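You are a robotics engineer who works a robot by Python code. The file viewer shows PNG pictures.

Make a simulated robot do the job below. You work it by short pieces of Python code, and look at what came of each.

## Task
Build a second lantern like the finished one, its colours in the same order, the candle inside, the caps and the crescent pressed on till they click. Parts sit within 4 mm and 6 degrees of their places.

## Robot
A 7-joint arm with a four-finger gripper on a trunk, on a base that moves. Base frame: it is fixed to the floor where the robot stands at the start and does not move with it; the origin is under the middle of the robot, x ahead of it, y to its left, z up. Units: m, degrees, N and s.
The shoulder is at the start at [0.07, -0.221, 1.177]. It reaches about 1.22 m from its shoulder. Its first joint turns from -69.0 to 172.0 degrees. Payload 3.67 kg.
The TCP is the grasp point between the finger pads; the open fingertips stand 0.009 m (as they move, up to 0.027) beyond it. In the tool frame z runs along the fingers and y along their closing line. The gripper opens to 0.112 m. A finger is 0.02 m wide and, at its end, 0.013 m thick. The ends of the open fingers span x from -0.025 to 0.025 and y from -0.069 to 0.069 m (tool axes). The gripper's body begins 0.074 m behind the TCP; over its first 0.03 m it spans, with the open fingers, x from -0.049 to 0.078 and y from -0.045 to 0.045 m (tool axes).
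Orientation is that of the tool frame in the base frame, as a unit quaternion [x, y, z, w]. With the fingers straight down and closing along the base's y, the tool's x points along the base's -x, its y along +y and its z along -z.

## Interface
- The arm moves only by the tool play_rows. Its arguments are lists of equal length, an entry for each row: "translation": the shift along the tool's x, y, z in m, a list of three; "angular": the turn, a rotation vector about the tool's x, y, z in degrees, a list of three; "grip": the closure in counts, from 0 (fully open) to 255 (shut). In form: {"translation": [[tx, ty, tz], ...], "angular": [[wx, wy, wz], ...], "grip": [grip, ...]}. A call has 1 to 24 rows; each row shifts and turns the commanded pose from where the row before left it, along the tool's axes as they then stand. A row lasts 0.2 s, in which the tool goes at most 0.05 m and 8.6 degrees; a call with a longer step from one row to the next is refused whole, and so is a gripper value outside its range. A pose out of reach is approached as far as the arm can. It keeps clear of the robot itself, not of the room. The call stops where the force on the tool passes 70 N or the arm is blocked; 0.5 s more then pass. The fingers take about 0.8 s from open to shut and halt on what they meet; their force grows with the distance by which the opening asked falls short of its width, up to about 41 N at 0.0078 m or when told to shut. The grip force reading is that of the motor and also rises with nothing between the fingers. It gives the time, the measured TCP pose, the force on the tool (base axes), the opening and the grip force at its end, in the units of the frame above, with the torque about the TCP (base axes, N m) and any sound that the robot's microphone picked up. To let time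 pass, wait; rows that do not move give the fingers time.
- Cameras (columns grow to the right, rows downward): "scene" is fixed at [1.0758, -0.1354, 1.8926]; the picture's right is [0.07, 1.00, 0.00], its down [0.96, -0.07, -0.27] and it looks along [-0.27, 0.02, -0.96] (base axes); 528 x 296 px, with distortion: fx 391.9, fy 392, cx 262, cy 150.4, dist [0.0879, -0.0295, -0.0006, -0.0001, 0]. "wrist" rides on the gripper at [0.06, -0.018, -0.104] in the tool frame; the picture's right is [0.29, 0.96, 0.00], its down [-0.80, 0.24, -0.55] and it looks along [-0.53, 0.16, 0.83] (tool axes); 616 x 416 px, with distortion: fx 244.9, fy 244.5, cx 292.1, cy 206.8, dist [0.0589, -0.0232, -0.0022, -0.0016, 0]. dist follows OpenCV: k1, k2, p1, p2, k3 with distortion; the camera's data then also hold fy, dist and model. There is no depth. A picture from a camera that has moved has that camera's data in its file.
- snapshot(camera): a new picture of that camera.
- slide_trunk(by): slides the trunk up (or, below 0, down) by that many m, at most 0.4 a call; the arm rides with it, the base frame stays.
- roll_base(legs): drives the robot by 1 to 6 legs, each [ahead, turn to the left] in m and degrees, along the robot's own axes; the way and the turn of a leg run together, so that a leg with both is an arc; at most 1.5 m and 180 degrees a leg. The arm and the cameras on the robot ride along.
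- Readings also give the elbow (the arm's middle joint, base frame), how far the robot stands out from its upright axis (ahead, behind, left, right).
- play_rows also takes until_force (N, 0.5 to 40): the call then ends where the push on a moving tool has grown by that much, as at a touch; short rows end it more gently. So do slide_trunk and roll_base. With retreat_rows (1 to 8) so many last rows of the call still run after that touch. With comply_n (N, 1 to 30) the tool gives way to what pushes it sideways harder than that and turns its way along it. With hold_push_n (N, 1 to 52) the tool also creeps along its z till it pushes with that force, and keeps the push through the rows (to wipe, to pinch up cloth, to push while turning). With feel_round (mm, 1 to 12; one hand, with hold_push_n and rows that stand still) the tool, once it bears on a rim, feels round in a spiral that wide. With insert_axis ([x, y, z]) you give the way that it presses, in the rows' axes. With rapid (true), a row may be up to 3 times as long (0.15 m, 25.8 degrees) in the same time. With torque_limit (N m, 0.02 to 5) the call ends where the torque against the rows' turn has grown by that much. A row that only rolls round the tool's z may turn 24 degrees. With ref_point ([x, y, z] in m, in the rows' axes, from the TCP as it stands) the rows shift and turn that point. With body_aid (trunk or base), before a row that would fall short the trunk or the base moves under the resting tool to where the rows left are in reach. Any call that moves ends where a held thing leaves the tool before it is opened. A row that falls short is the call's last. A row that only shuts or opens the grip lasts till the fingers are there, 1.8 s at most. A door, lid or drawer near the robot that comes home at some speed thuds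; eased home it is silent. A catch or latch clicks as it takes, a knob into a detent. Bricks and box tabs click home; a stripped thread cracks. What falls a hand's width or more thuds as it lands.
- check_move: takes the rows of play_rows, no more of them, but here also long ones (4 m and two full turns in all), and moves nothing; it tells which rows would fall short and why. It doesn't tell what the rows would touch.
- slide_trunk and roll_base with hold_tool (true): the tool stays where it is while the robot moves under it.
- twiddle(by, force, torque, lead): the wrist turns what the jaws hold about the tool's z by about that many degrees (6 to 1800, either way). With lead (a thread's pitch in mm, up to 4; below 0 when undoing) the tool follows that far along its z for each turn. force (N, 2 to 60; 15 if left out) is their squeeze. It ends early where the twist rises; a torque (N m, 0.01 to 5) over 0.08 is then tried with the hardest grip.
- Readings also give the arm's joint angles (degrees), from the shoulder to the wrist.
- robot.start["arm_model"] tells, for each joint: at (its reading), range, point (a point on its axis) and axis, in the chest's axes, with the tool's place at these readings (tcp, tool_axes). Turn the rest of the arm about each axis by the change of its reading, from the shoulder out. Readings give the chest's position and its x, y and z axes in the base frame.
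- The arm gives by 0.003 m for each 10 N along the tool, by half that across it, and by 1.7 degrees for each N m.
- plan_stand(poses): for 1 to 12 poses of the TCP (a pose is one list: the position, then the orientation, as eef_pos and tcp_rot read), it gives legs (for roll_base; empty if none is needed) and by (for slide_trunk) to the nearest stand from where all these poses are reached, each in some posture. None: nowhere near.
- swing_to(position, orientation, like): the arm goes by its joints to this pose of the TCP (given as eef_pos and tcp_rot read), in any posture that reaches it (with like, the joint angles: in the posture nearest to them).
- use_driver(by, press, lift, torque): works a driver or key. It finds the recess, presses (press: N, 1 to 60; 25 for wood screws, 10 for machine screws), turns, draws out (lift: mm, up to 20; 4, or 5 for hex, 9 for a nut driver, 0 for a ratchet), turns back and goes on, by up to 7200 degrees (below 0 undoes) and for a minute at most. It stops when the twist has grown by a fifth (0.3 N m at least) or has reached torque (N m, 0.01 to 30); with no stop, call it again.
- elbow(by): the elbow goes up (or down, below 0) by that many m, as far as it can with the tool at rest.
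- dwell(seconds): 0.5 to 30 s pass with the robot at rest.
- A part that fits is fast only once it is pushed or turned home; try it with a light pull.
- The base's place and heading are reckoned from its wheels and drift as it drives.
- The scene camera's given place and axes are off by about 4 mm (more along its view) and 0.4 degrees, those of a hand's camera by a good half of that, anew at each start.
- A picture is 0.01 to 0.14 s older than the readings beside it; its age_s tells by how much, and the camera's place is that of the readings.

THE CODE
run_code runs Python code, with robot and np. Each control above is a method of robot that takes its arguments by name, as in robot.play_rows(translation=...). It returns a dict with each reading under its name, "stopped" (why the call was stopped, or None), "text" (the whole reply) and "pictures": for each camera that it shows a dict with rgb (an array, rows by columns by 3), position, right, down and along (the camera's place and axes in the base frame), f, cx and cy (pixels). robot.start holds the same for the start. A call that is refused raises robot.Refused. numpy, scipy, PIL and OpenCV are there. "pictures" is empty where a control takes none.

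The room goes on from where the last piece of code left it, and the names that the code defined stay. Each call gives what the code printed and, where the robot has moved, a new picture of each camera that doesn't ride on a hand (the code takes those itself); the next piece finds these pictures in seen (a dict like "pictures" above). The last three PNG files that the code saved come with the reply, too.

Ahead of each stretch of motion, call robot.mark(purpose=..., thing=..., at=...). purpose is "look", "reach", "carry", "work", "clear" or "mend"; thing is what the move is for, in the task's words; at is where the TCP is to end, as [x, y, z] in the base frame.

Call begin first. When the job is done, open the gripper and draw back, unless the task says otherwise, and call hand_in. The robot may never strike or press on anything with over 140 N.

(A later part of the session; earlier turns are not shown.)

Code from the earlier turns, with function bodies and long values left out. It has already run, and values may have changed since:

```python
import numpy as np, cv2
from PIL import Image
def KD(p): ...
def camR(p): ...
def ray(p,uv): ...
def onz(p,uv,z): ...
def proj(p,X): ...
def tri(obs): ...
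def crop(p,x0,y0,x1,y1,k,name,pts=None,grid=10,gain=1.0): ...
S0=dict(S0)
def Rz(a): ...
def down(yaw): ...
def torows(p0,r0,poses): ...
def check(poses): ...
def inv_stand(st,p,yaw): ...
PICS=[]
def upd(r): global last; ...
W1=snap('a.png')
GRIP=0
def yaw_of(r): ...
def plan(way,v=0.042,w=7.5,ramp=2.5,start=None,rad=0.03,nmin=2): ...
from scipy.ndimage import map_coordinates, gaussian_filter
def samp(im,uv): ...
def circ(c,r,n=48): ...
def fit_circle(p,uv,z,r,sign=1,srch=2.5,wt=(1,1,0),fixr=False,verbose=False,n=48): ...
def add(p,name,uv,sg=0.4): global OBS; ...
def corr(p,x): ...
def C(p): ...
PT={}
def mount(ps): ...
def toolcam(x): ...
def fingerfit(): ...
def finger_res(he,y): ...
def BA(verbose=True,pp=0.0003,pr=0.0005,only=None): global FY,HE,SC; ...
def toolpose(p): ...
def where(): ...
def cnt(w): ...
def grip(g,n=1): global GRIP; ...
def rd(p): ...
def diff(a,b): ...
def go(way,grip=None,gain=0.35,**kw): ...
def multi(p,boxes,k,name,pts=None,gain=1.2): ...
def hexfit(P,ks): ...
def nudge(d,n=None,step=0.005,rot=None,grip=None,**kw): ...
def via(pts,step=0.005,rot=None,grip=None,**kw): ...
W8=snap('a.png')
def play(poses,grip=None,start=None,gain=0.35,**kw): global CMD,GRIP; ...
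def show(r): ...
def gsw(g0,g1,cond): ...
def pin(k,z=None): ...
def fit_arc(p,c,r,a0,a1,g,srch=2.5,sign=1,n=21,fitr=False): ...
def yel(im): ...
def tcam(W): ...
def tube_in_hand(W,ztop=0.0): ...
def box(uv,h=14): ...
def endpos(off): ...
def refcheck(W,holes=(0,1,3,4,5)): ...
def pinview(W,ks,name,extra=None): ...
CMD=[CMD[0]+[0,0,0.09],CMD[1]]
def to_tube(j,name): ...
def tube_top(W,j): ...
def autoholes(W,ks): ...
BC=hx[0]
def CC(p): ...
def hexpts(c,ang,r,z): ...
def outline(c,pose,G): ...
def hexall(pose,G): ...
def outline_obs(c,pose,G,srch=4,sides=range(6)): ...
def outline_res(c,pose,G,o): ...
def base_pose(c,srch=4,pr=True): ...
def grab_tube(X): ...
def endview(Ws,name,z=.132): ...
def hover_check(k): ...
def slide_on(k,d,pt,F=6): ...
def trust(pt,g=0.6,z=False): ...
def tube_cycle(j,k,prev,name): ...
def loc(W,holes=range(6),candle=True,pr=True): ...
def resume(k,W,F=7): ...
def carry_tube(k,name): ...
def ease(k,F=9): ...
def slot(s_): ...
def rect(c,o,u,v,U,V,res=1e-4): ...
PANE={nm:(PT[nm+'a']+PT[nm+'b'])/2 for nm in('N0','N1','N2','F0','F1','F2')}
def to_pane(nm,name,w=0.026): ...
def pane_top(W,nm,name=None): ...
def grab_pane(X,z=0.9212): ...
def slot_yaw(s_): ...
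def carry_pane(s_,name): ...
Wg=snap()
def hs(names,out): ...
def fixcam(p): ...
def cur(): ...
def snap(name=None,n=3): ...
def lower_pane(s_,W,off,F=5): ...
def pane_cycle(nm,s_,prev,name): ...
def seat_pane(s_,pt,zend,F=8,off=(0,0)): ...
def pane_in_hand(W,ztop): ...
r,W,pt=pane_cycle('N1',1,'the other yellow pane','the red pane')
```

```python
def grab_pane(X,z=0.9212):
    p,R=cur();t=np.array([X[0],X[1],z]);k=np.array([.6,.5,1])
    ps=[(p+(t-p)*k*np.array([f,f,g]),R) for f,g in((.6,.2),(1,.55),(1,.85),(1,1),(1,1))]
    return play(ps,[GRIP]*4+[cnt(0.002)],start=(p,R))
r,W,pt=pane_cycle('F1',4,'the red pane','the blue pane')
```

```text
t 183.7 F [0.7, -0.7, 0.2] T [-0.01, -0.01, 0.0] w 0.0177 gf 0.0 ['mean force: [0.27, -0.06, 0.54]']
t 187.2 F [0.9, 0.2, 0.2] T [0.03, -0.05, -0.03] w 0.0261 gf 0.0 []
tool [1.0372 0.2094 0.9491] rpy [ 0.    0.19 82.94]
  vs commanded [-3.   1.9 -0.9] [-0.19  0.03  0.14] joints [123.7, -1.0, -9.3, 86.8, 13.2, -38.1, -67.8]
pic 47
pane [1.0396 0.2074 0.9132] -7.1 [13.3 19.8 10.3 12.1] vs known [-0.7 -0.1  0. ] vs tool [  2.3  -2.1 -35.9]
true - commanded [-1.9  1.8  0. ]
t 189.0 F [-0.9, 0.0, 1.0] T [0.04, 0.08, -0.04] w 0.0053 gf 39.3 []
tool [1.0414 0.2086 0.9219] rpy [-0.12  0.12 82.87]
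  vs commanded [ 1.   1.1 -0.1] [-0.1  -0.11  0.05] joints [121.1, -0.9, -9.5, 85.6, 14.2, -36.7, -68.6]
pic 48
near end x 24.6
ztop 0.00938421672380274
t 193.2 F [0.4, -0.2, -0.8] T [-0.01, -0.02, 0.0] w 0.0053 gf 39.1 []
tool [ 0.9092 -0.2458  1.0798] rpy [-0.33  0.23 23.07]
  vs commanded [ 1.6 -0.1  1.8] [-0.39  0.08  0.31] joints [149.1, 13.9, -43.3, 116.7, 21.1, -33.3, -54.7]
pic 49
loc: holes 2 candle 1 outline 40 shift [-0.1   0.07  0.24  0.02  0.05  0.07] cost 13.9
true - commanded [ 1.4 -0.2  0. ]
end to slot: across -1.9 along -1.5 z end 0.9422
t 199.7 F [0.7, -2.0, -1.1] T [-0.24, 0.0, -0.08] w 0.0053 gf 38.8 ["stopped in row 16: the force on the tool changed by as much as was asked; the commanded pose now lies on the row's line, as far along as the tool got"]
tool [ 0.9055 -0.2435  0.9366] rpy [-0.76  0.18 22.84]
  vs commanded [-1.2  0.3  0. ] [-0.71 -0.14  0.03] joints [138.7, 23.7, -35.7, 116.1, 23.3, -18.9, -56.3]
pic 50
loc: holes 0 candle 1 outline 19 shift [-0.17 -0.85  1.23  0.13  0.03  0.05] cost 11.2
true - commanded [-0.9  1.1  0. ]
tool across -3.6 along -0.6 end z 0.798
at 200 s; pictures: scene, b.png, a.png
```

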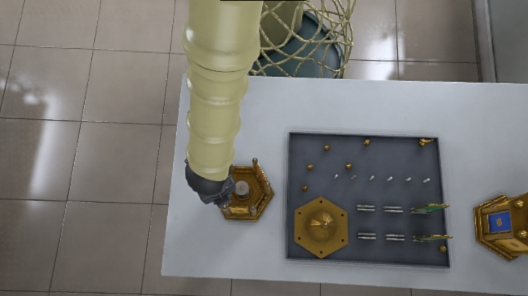

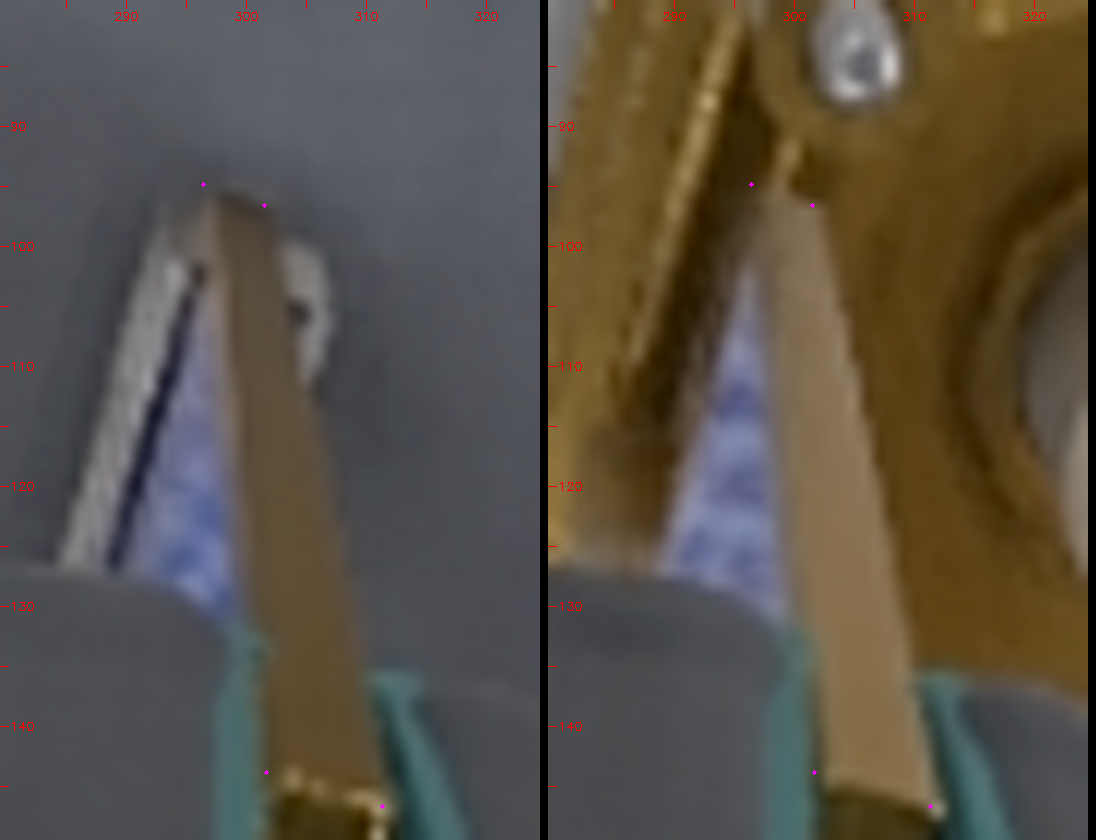

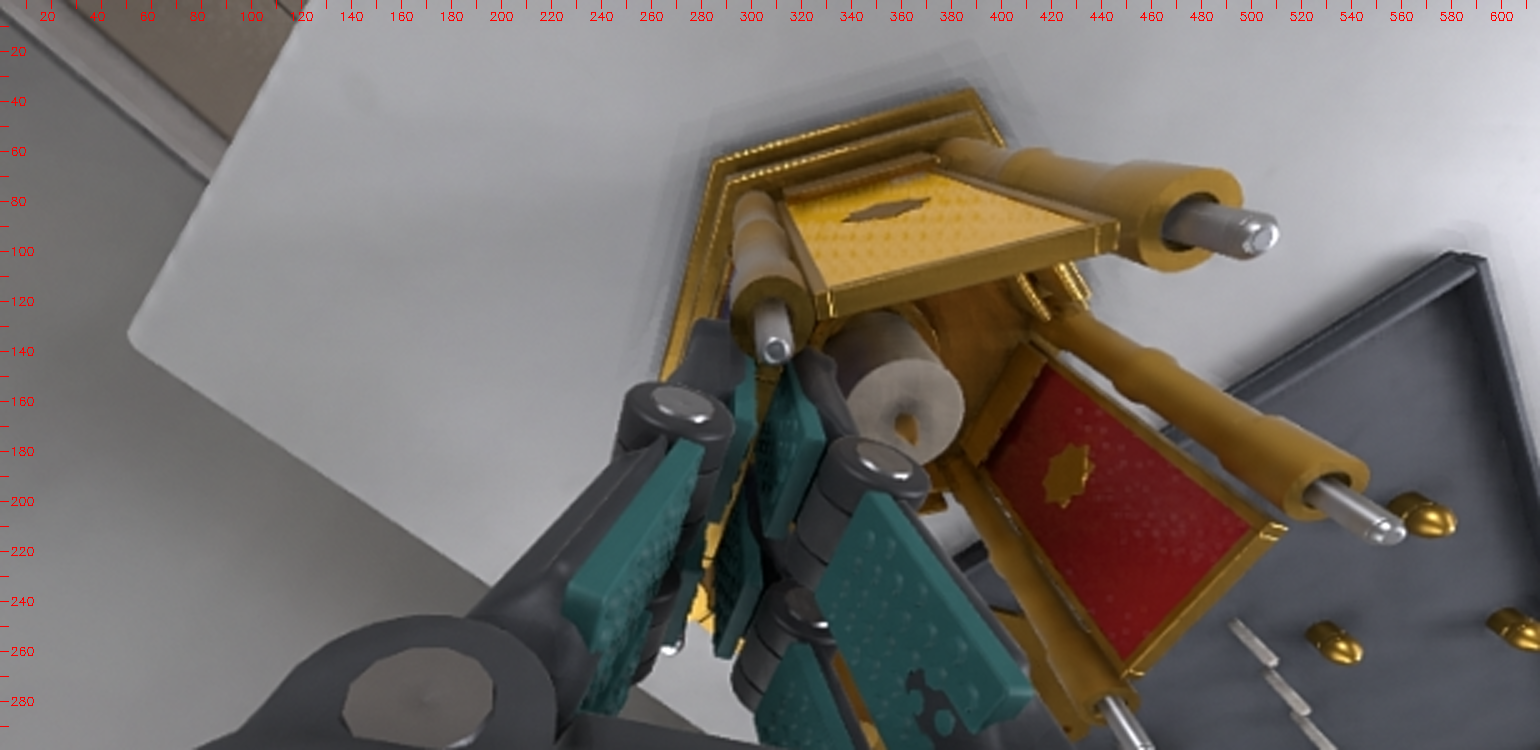

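```python
def lower_pane(s_,W,off,F=8):
    sh=loc(W);p,R=toolpose(W);pt=p-sh;o,n,t=slot(s_);b=pt+R.apply(off);d=(o-b)[:2]
    dc=(o-CMD[0]-CMD[1].apply(off))[:2];trust(pt,.3)
    print('end to slot: across',round(d@n[:2]*1e3,1),'along',round(d@t[:2]*1e3,1),'z end',round(b[2],4))
    assert np.linalg.norm(d)<.005
    d2=0.5*(d+dc);zs=0.8005+off[2]+sh[2]
    d1=d2+t[:2]*((d-d2)@t[:2])*.6
    a=np.array([p[0]+d1[0],p[1]+d1[1],p[2]-0.003]);c=np.array([p[0]+d2[0],p[1]+d2[1],zs-0.005])
    ps=[(a,R)]+[(x,R) for x in np.linspace(a,c,16)[1:]]
    r=play(ps,start=(p,R),until_force=F)
    W=snap();sh=loc(W);p,R=toolpose(W);pt=p-sh;trust(pt,.4)
    print('tool across',round((pt-o)@n*1e3,1),'along',round((pt-o)@t*1e3,1),'end z',round(pt[2]-off[2],4));return r,W,pt
r,W,pt=pane_cycle('N2',2,'the blue pane','a green pane')
```

```text
t 200.3 F [-0.6, 0.4, -0.3] T [0.02, -0.02, 0.0] w 0.018 gf 0.1 ['mean force: [0.0, -0.36, 0.18]']
t 204.8 F [-0.5, -0.2, -1.1] T [-0.01, -0.01, -0.02] w 0.0258 gf 0.1 []
tool [0.9763 0.2925 0.9503] rpy [ 0.18 -0.01 82.83]
  vs commanded [0.2 1.4 0.3] [0.03 0.18 0.03] joints [125.1, -7.2, -4.7, 89.4, 13.6, -36.7, -60.7]
pic 51
pane [0.9763 0.2913 0.9132] -6.9 [10.  21.2 24.4 12.5] vs known [0.2 0.2 0. ] vs tool [ -0.   -1.2 -37.1]
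true - commanded [-0.  1.  0.]
t 206.4 F [0.3, -0.1, 0.4] T [0.0, -0.01, 0.01] w 0.0053 gf 15.3 []
tool [0.9749 0.2913 0.9226] rpy [ 0.25 -0.17 82.89]
  vs commanded [-1.2  0.2  1.6] [0.19 0.2  0.09] joints [122.7, -6.8, -4.4, 88.9, 13.4, -34.7, -60.6]
pic 52
near end x 23.3
ztop 0.00914473820948658
t 210.6 F [0.3, 0.0, -0.3] T [-0.06, 0.03, -0.02] w 0.0053 gf 39.5 []
tool [ 0.8292 -0.188   1.078 ] rpy [ 0.17 -0.22 82.9 ]
  vs commanded [ 2.5 -4.   0. ] [0.24 0.14 0.14] joints [160.1, 17.4, -35.3, 128.9, -4.2, -25.3, -87.9]
pic 53
loc: holes 4 candle 1 outline 40 shift [ 0.64  0.05  0.39 -0.12  0.36  0.18] cost 18.4
true - commanded [ 1.5 -3.5  0. ]
end to slot: across 2.2 along -1.4 z end 0.9405
t 217.2 F [1.0, 0.5, -1.0] T [0.04, -0.06, -0.01] w 0.0053 gf 39.3 ["stopped in row 16: the force on the tool changed by as much as was asked; the commanded pose now lies on the row's line, as far along as the tool got"]
tool [ 0.8245 -0.1854  0.9361] rpy [-0.04 -0.2  82.76]
  vs commanded [-1.9  0.6 -0. ] [ 0.15 -0.09 -0.02] joints [144.9, 26.0, -30.3, 128.1, -5.9, -9.2, -86.0]
pic 54
loc: holes 3 candle 1 outline 16 shift [-0.59  0.15 -0.61  0.21 -0.13  0.38] cost 15.3
true - commanded [-1.   0.4  0. ]
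tool across 1.4 along 1.7 end z 0.7996
at 217 s; pictures: scene, b.png, a.png
```

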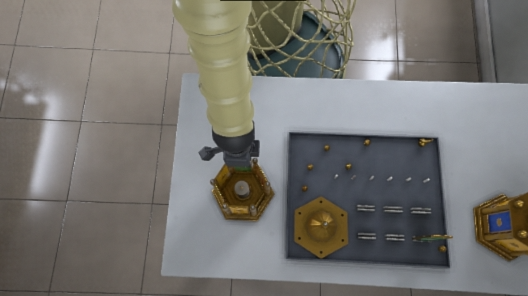

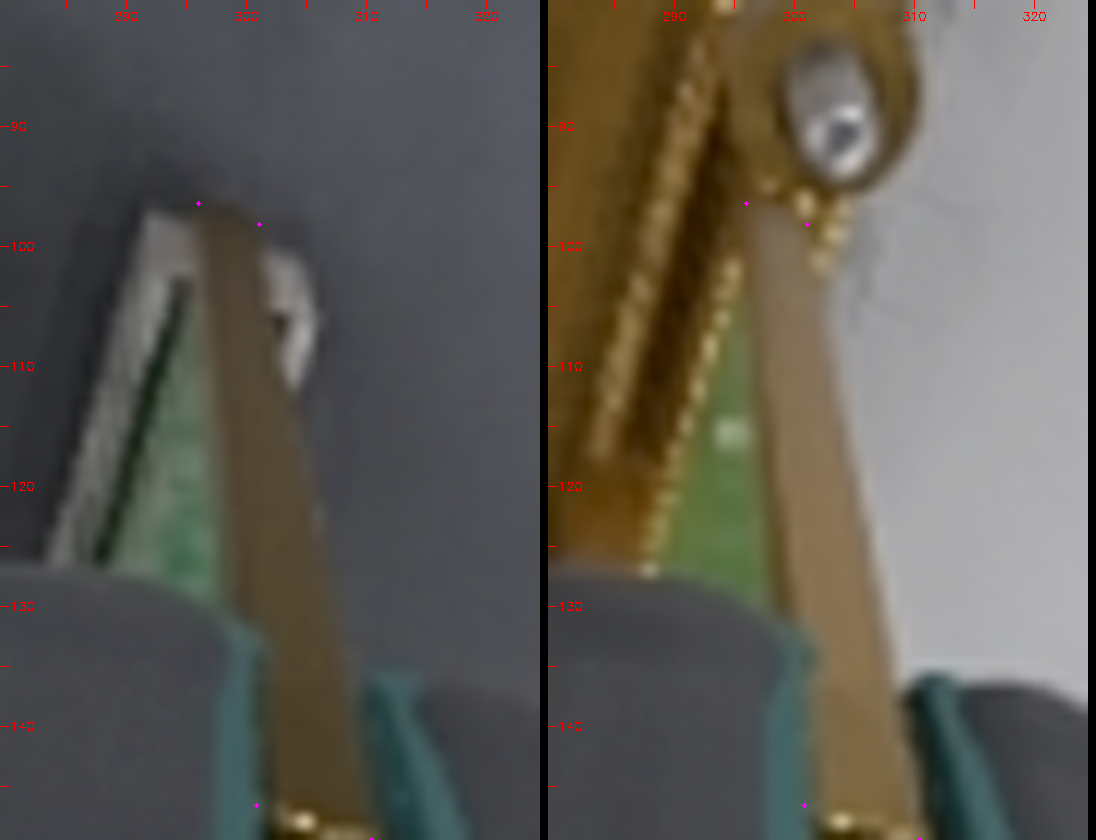

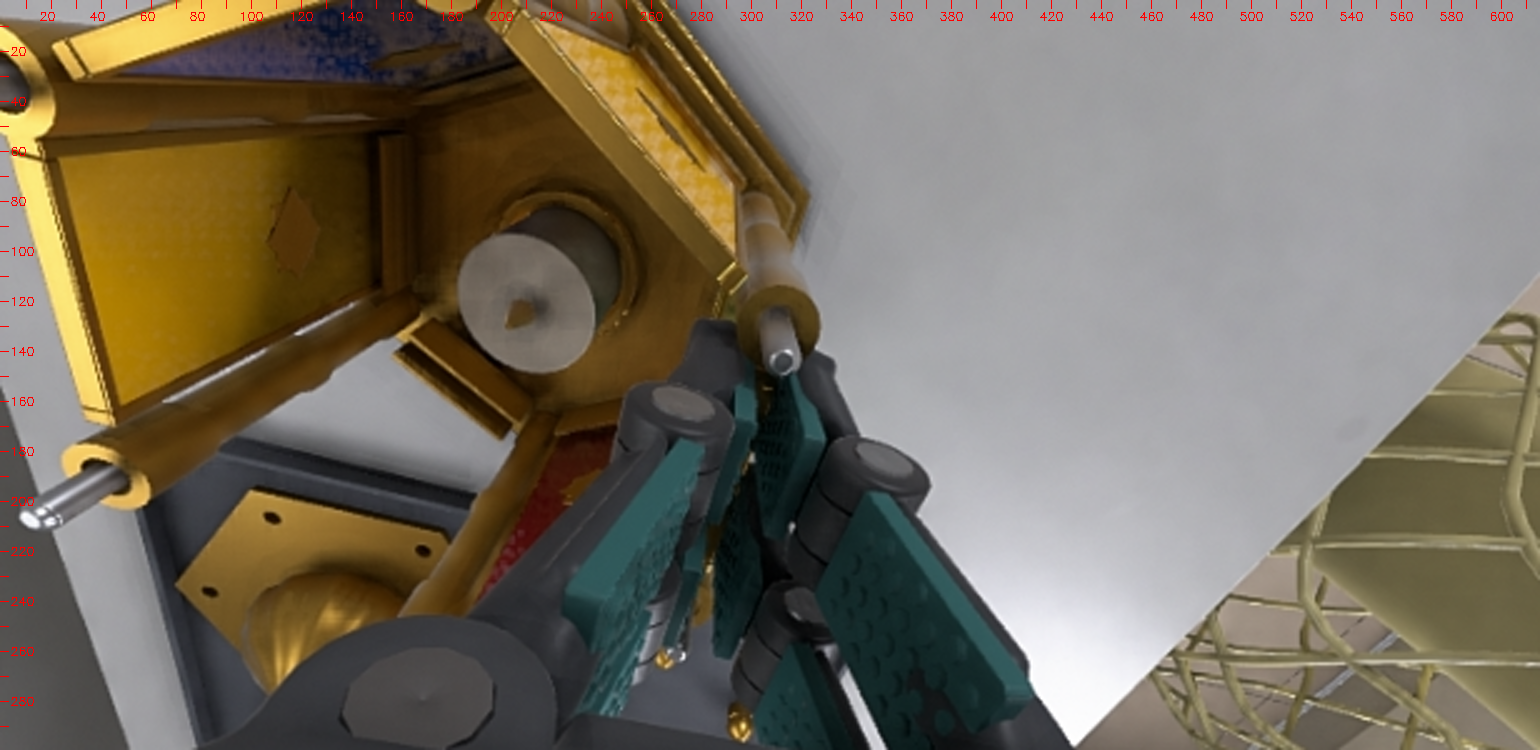

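```python
r,W,pt=pane_cycle('F2',0,'a green pane','the other green pane')
```

```text
t 217.8 F [-0.6, 0.3, -0.5] T [0.0, -0.03, -0.02] w 0.0182 gf 0.0 ['mean force: [0.26, 0.29, 0.05]']
t 221.9 F [0.5, -0.1, -0.1] T [0.0, -0.02, 0.03] w 0.026 gf 0.1 []
tool [1.0485 0.2842 0.9517] rpy [ 0.02  0.1  82.81]
  vs commanded [-1.4  2.4  1.7] [-0.1   0.03  0.01] joints [120.8, -2.9, -5.3, 78.9, 8.9, -42.5, -59.7]
pic 55
pane [1.0513 0.2818 0.9132] -7.1 [10.4 21.7 24.5 10.2] vs known [1.5 0.  0. ] vs tool [  2.9  -2.4 -38.5]
true - commanded [-2.7  2.   0. ]
t 223.8 F [0.1, -0.1, 1.3] T [0.0, 0.05, 0.01] w 0.0054 gf 39.8 []
tool [1.0504 0.2806 0.921 ] rpy [-0.02  0.09 82.89]
  vs commanded [ 0.1 -1.2  1.3] [-0.08 -0.01  0.09] joints [118.3, -2.4, -5.1, 78.1, 8.7, -40.7, -59.7]
pic 56
near end x 23.5
ztop 0.007362070929260556
t 227.8 F [-0.3, 0.3, -0.9] T [-0.04, -0.01, 0.01] w 0.0054 gf 39.2 []
tool [ 0.9213 -0.1451  1.0808] rpy [ -0.13  -0.26 142.66]
  vs commanded [ 0.7 -0.4  2.8] [ 0.26  0.13 -0.11] joints [159.0, 28.6, -22.5, 117.0, -28.6, -34.9, -121.1]
pic 57
loc: holes 6 candle 1 outline 18 shift [ 0.16  0.33  0.41 -0.02  0.07  0.4 ] cost 15.9
true - commanded [ 0.4 -0.6  0. ]
end to slot: across -0.4 along -1.4 z end 0.945
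t 233.6 F [0.0, 0.2, -0.3] T [0.01, -0.01, -0.01] w 0.0054 gf 38.5 ["stopped in row 14: the force on the tool changed by as much as was asked; the commanded pose now lies on the row's line, as far along as the tool got"]
tool [ 0.92   -0.1466  0.9574] rpy [ -0.23  -0.21 142.73]
  vs commanded [-2.1  0.1 -0. ] [ 0.27  0.01 -0.02] joints [145.4, 31.3, -20.7, 116.3, -30.7, -22.5, -119.3]
pic 58
loc: holes 6 candle 0 outline 15 shift [-0.09  0.81 -0.36 -0.01 -0.   -0.08] cost 7.0
true - commanded [-1.7 -0.7  0. ]
tool across -2.4 along -1.2 end z 0.8224
at 234 s; pictures: scene, b.png, a.png
```

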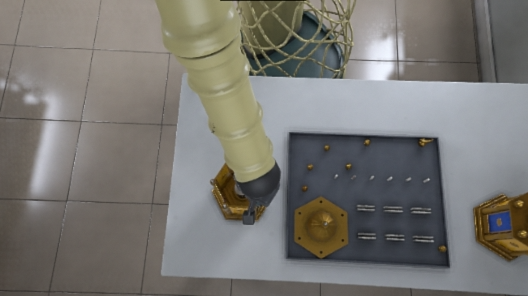

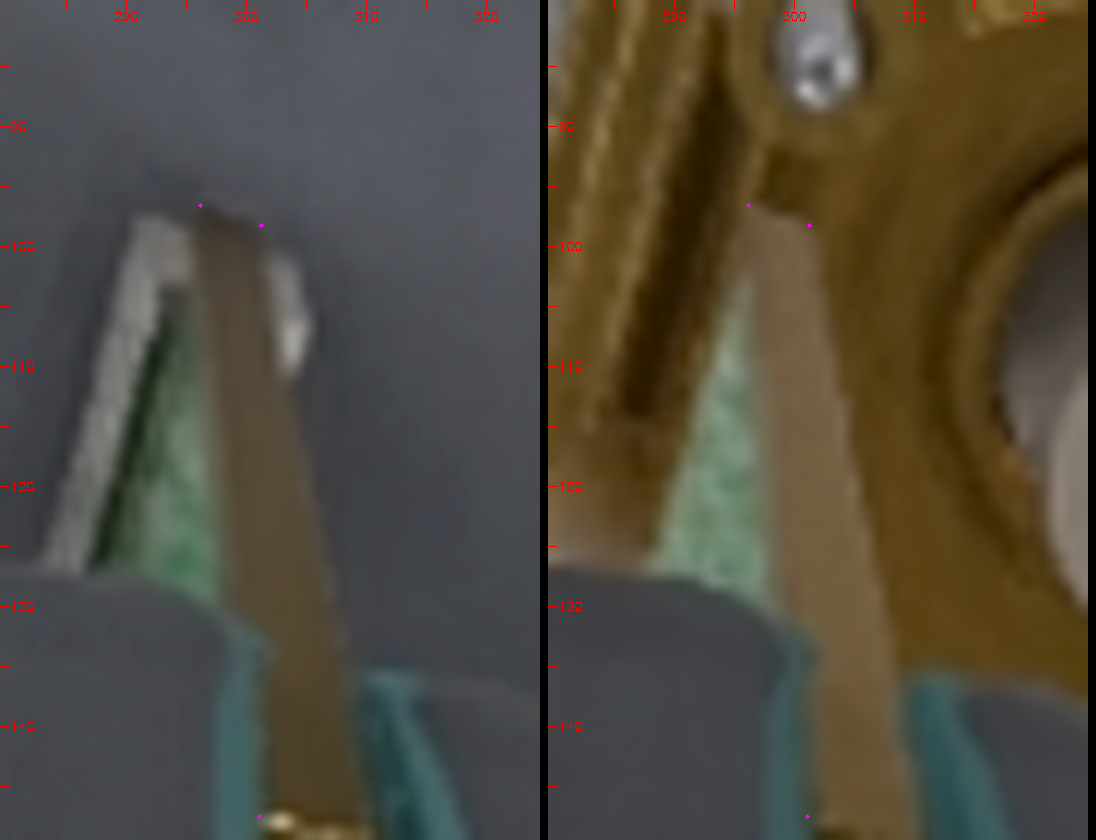

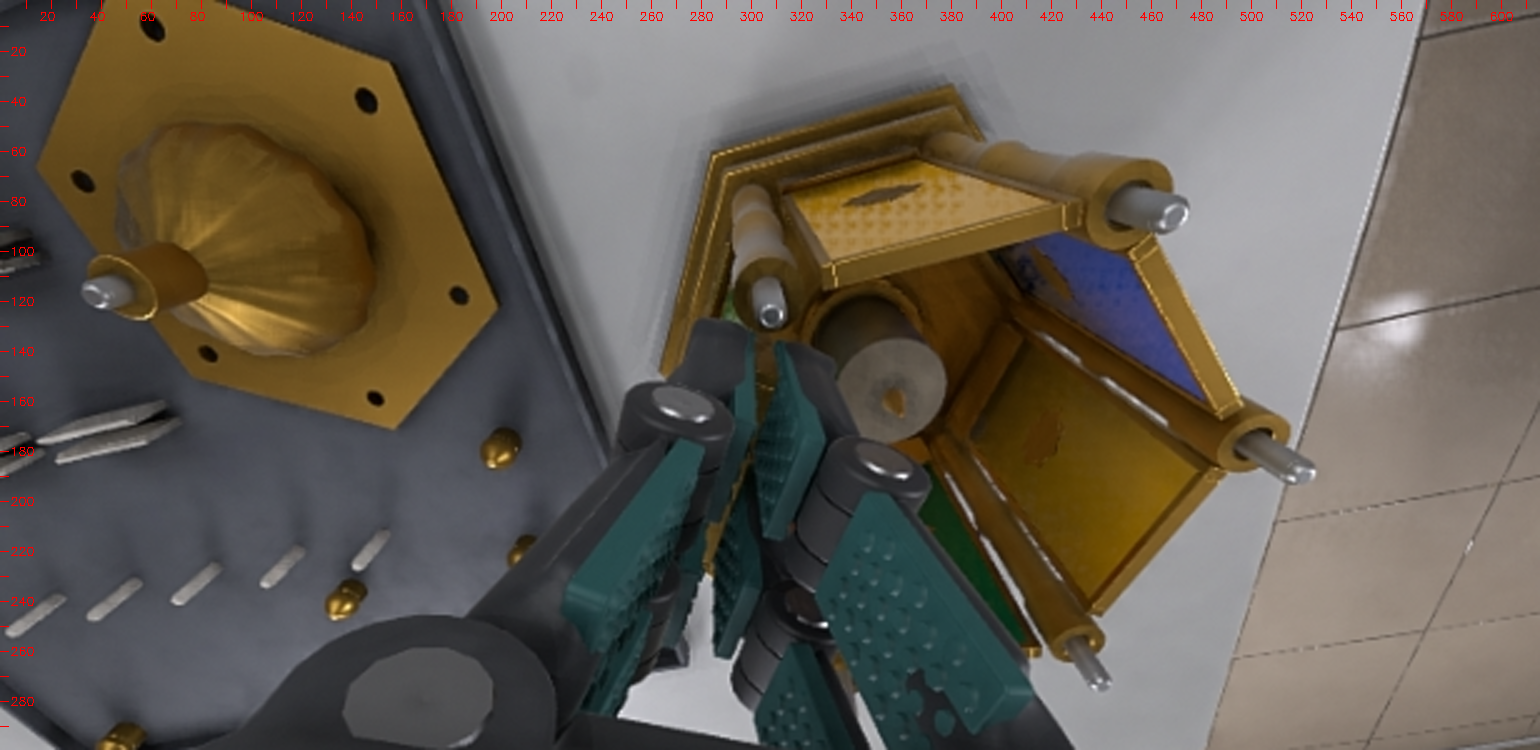

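```python
r,W,pt=seat_pane(0,pt,0.8224,off=(-0.0003,-0.0012))
crop(W,0,0,616,300,2.5,'a.png')
```

```text
[ 0.0013  0.0017 -0.    ]
t 234.9 F [-0.4, 0.0, -0.6] T [0.0, -0.01, -0.04] w 0.0054 gf 39.1 ["stopped in row 3: the force on the tool changed by as much as was asked; the commanded pose now lies on the row's line, as far along as the tool got"]
tool [ 0.9218 -0.1456  0.9578] rpy [ -0.13  -0.09 142.55]
  vs commanded [-0.2  0.2  0.4] [ 0.08 -0.03 -0.2 ] joints [145.2, 31.3, -20.5, 116.0, -30.8, -22.7, -119.1]
pic 59
loc: holes 6 candle 1 outline 16 shift [-0.5   0.34  0.59  0.22 -0.14  1.58] cost 26.9
true - commanded [ 0.3 -0.2  0. ]
tool across 0.1 along -2.1 end z 0.8219
at 235 s; pictures: scene, a.png
```

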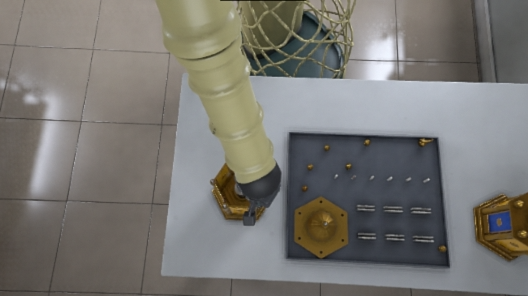

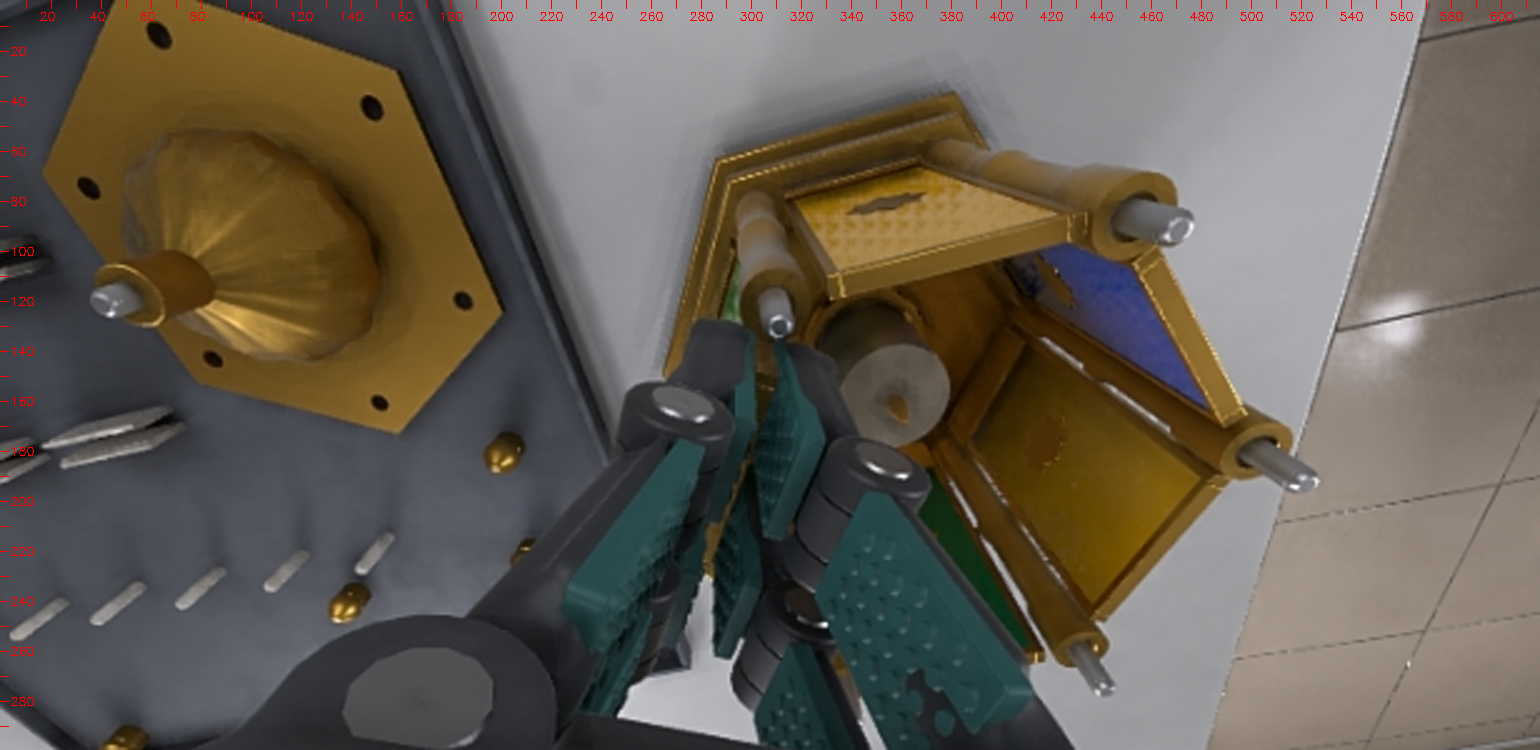

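```python
o,n,t=slot(0);p,R=cur();d=t*0.0019
a=p+d+[0,0,0.0005];r=play([(a,R)]+[(x,R) for x in np.linspace(a,a-[0,0,0.028],7)[1:]],start=(p,R),until_force=8)
W=snap();sh=loc(W);p,R=toolpose(W);pt=p-sh;trust(pt,.4)
print('tool across',round((pt-o)@n*1e3,1),'along',round((pt-o)@t*1e3,1),'z',pt[2])
crop(W,0,0,616,300,2.5,'a.png')
```

```text
t 236.9 F [0.1, -0.7, -0.2] T [-0.14, 0.01, 0.0] w 0.0054 gf 39.2 ["stopped in row 7: the force on the tool changed by as much as was asked; the commanded pose now lies on the row's line, as far along as the tool got"]
tool [ 0.9223 -0.144   0.9365] rpy [ -0.02  -0.1  142.69]
  vs commanded [ 1.7  0.7 -0. ] [-0.02  0.05 -0.02] joints [142.6, 31.4, -19.8, 115.6, -31.2, -20.8, -118.4]
pic 60
loc: holes 6 candle 0 outline 14 shift [ 1.09  0.41 -0.73  0.15  0.23  0.07] cost 8.1
true - commanded [0.3 0.2 0. ]
tool across 0.7 along -0.3 z 0.9372544418054339
at 237 s; pictures: scene, a.png
```

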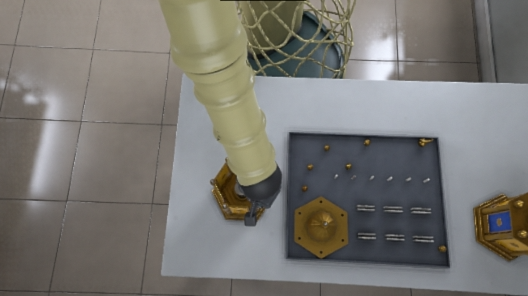

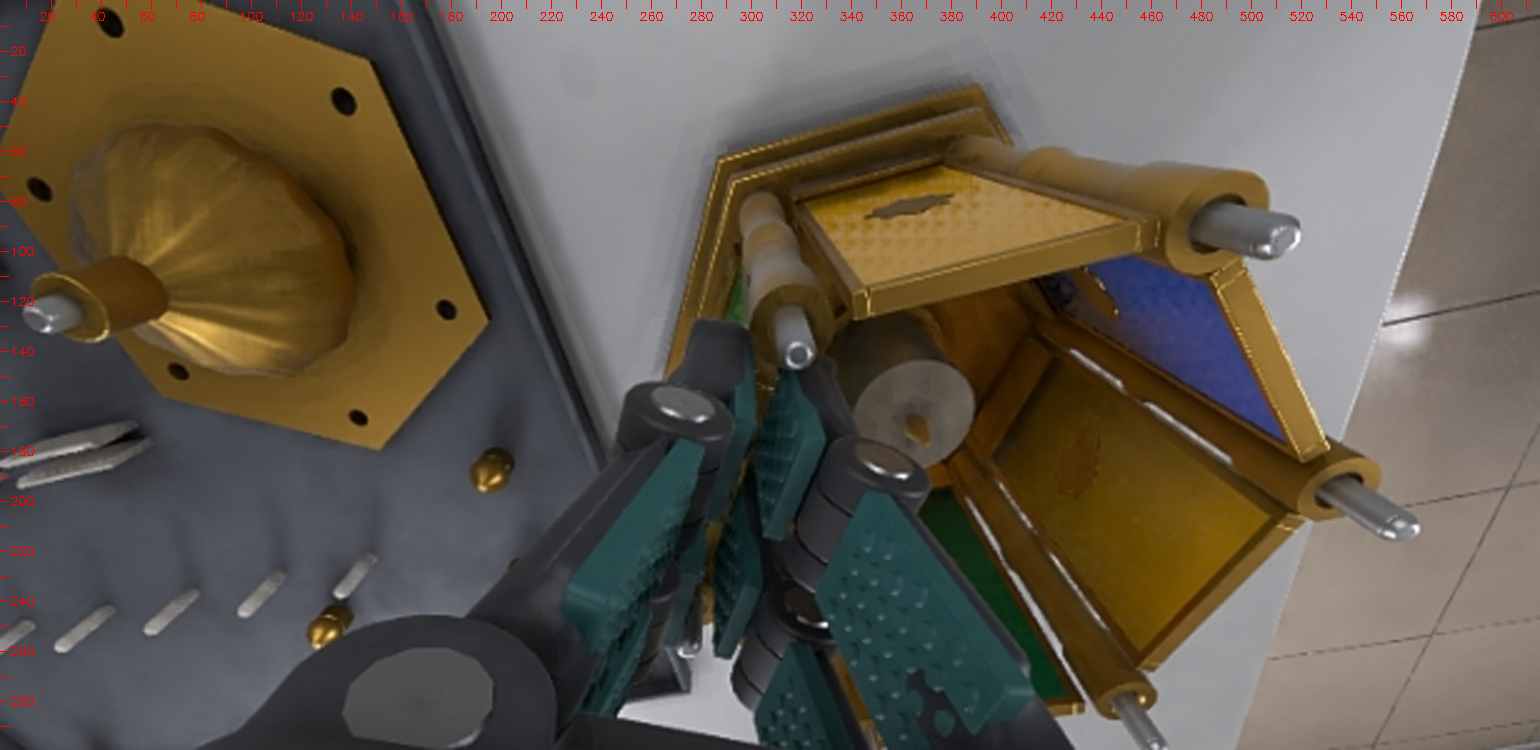

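```python
def topview(Wx,z=0.9285,res=2e-4,H=0.09):
    c=Wx['cam_true'];im=rect(c,np.array([*BC,z]),np.array([0,1,0.]),np.array([1,0,0.]),H,H,res)
    def px(X): return (int(round((X[1]-BC[1]+H)/res)),int(round((X[0]-BC[0]+H)/res)))
    for s_ in range(6):
        o,n,t=slot(s_);cv2.polylines(im,[np.array([px(o+a*t*.025+b*n*.0026) for a,b in((1,1),(1,-1),(-1,-1),(-1,1))])],True,(255,0,255),1)
        cv2.circle(im,px(pin(s_)),int(.0075/res),(0,255,255),1)
    return im
Image.fromarray(np.hstack([topview(W),topview(PICS[54])])).save('a.png')
Image.fromarray(np.hstack([topview(PICS[50]),topview(PICS[57])])).save('b.png')
```

```text
at 237 s; pictures: a.png, b.png
```

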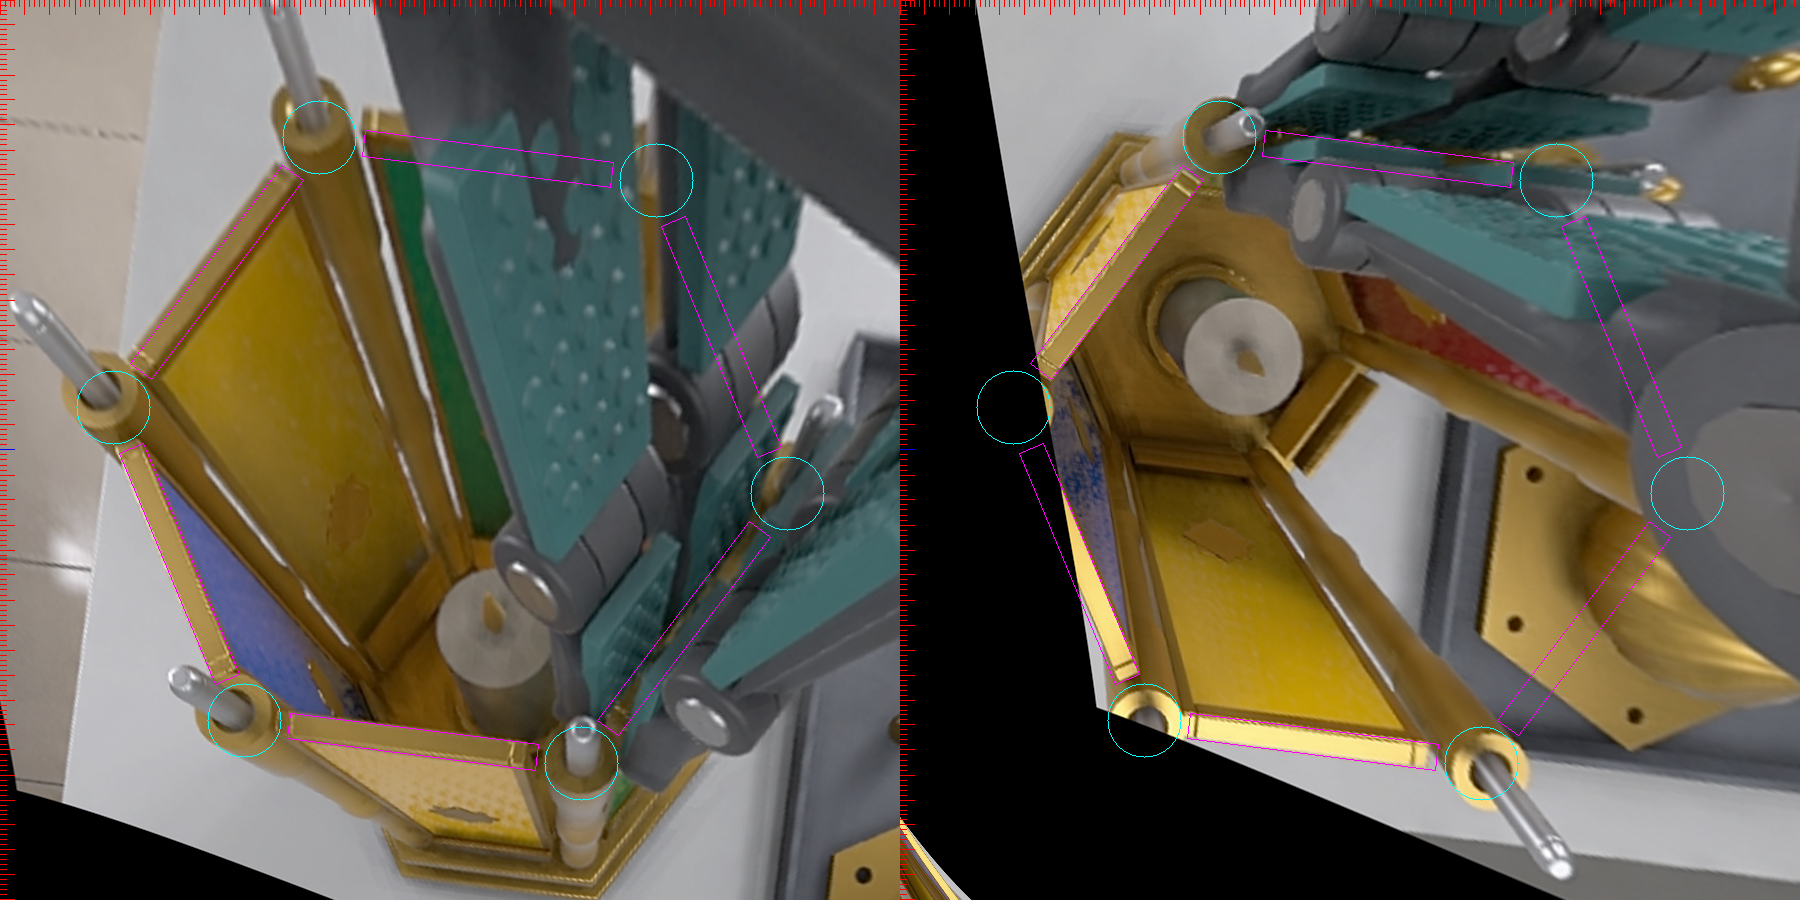

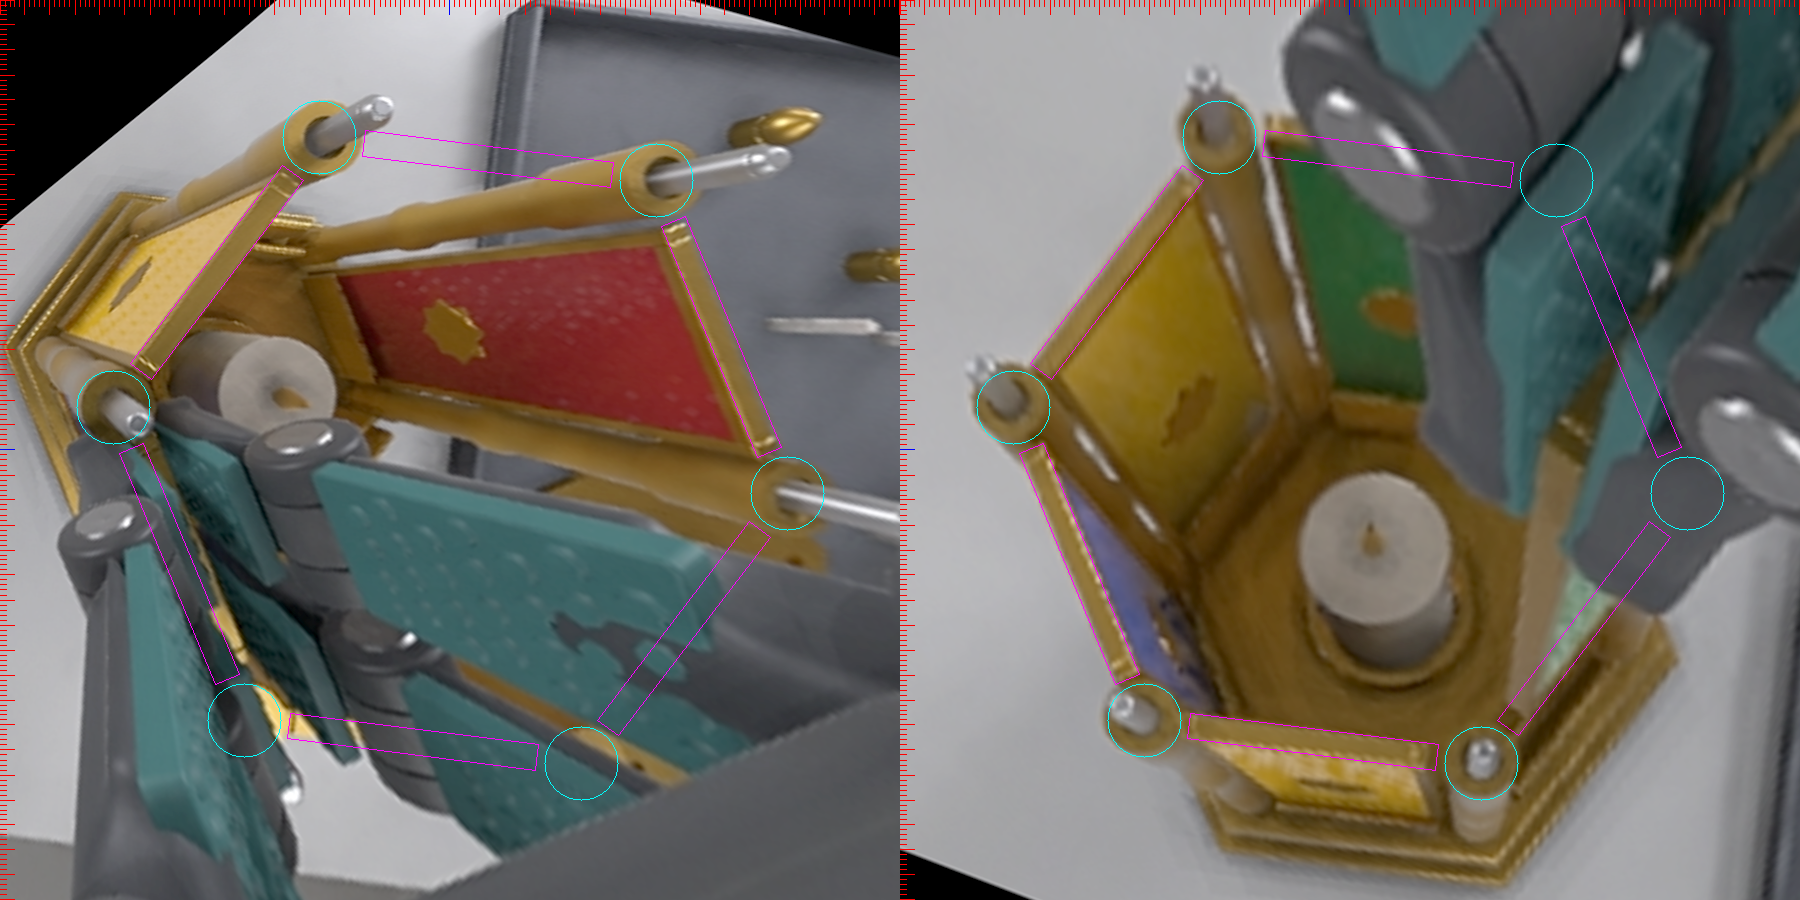

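```python
RC=hexfit([PT['H%d'%k] for k in range(6)],(0,-1,-2,-3,-4,-5));print(RC,PT['top']);RC=RC[0]
def side(Wx,cen,z0,z1,U,res=1e-4):
    c=Wx.get('cam_true') or CC(Wx);d=np.r_[cen[:2],0]-np.r_[c['position'][:2],0];D=np.linalg.norm(d);d/=D;u=np.array([d[1],-d[0],0])
    print('elevation',np.degrees(np.arctan2(c['position'][2]-(z0+z1)/2,D)).round(1))
    return rect(c,np.array([cen[0],cen[1],(z0+z1)/2]),u,np.array([0,0,-1.]),U,(z1-z0)/2,res)
loc(W8)
Image.fromarray(np.hstack([side(W8,RC,.78,.89,.055,1.4e-4),side(PICS[60],RC,.78,.89,.055,1.4e-4)])).save('a.png')
# caps: first guesses from the scene picture
cS=C(S0);CAP=onz(cS,[(304.3,188),(309.7,166.5),(326.4,147.4),(348,165.7),(366.7,141.8),(441.8,248.5),(421.5,142.6)],0.797);print(CAP)
Image.fromarray(np.hstack([side(W8,CAP[0],.775,.825,.015,7e-5),side(W8,CAP[1],.775,.825,.015,7e-5),side(PICS[22],CAP[3],.775,.825,.015,7e-5)])).save('b.png')
Image.fromarray(np.hstack([side(W1,CAP[6],.77,.86,.03),side(PICS[15],CAP[6],.77,.86,.03),side(PICS[27],CAP[6],.77,.86,.03)])).save('c.png')
```

```text
(array([0.9973, 0.0162]), np.float64(-0.06800279967307296), np.float64(-7.23529514717684), np.float64(0.00012252176320307756)) [0.9973 0.0157 0.8769]
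loc: holes 3 candle 1 outline 37 shift [-0.35  0.87  0.66 -0.17 -0.27 -0.21] cost 11.8
elevation 26.7
elevation 48.3
[[ 0.8892 -0.0172  0.797 ]
 [ 0.8285  0.0052  0.797 ]
 [ 0.776   0.0599  0.797 ]
 [ 0.8352  0.1142  0.797 ]
 [ 0.769   0.1778  0.797 ]
 [ 1.0795  0.3268  0.797 ]
 [ 0.7848  0.332   0.797 ]]
elevation 41.8
elevation 40.3
elevation 33.7
elevation 42.5
elevation 47.4
elevation 71.1
at 237 s; pictures: a.png, b.png, c.png
```

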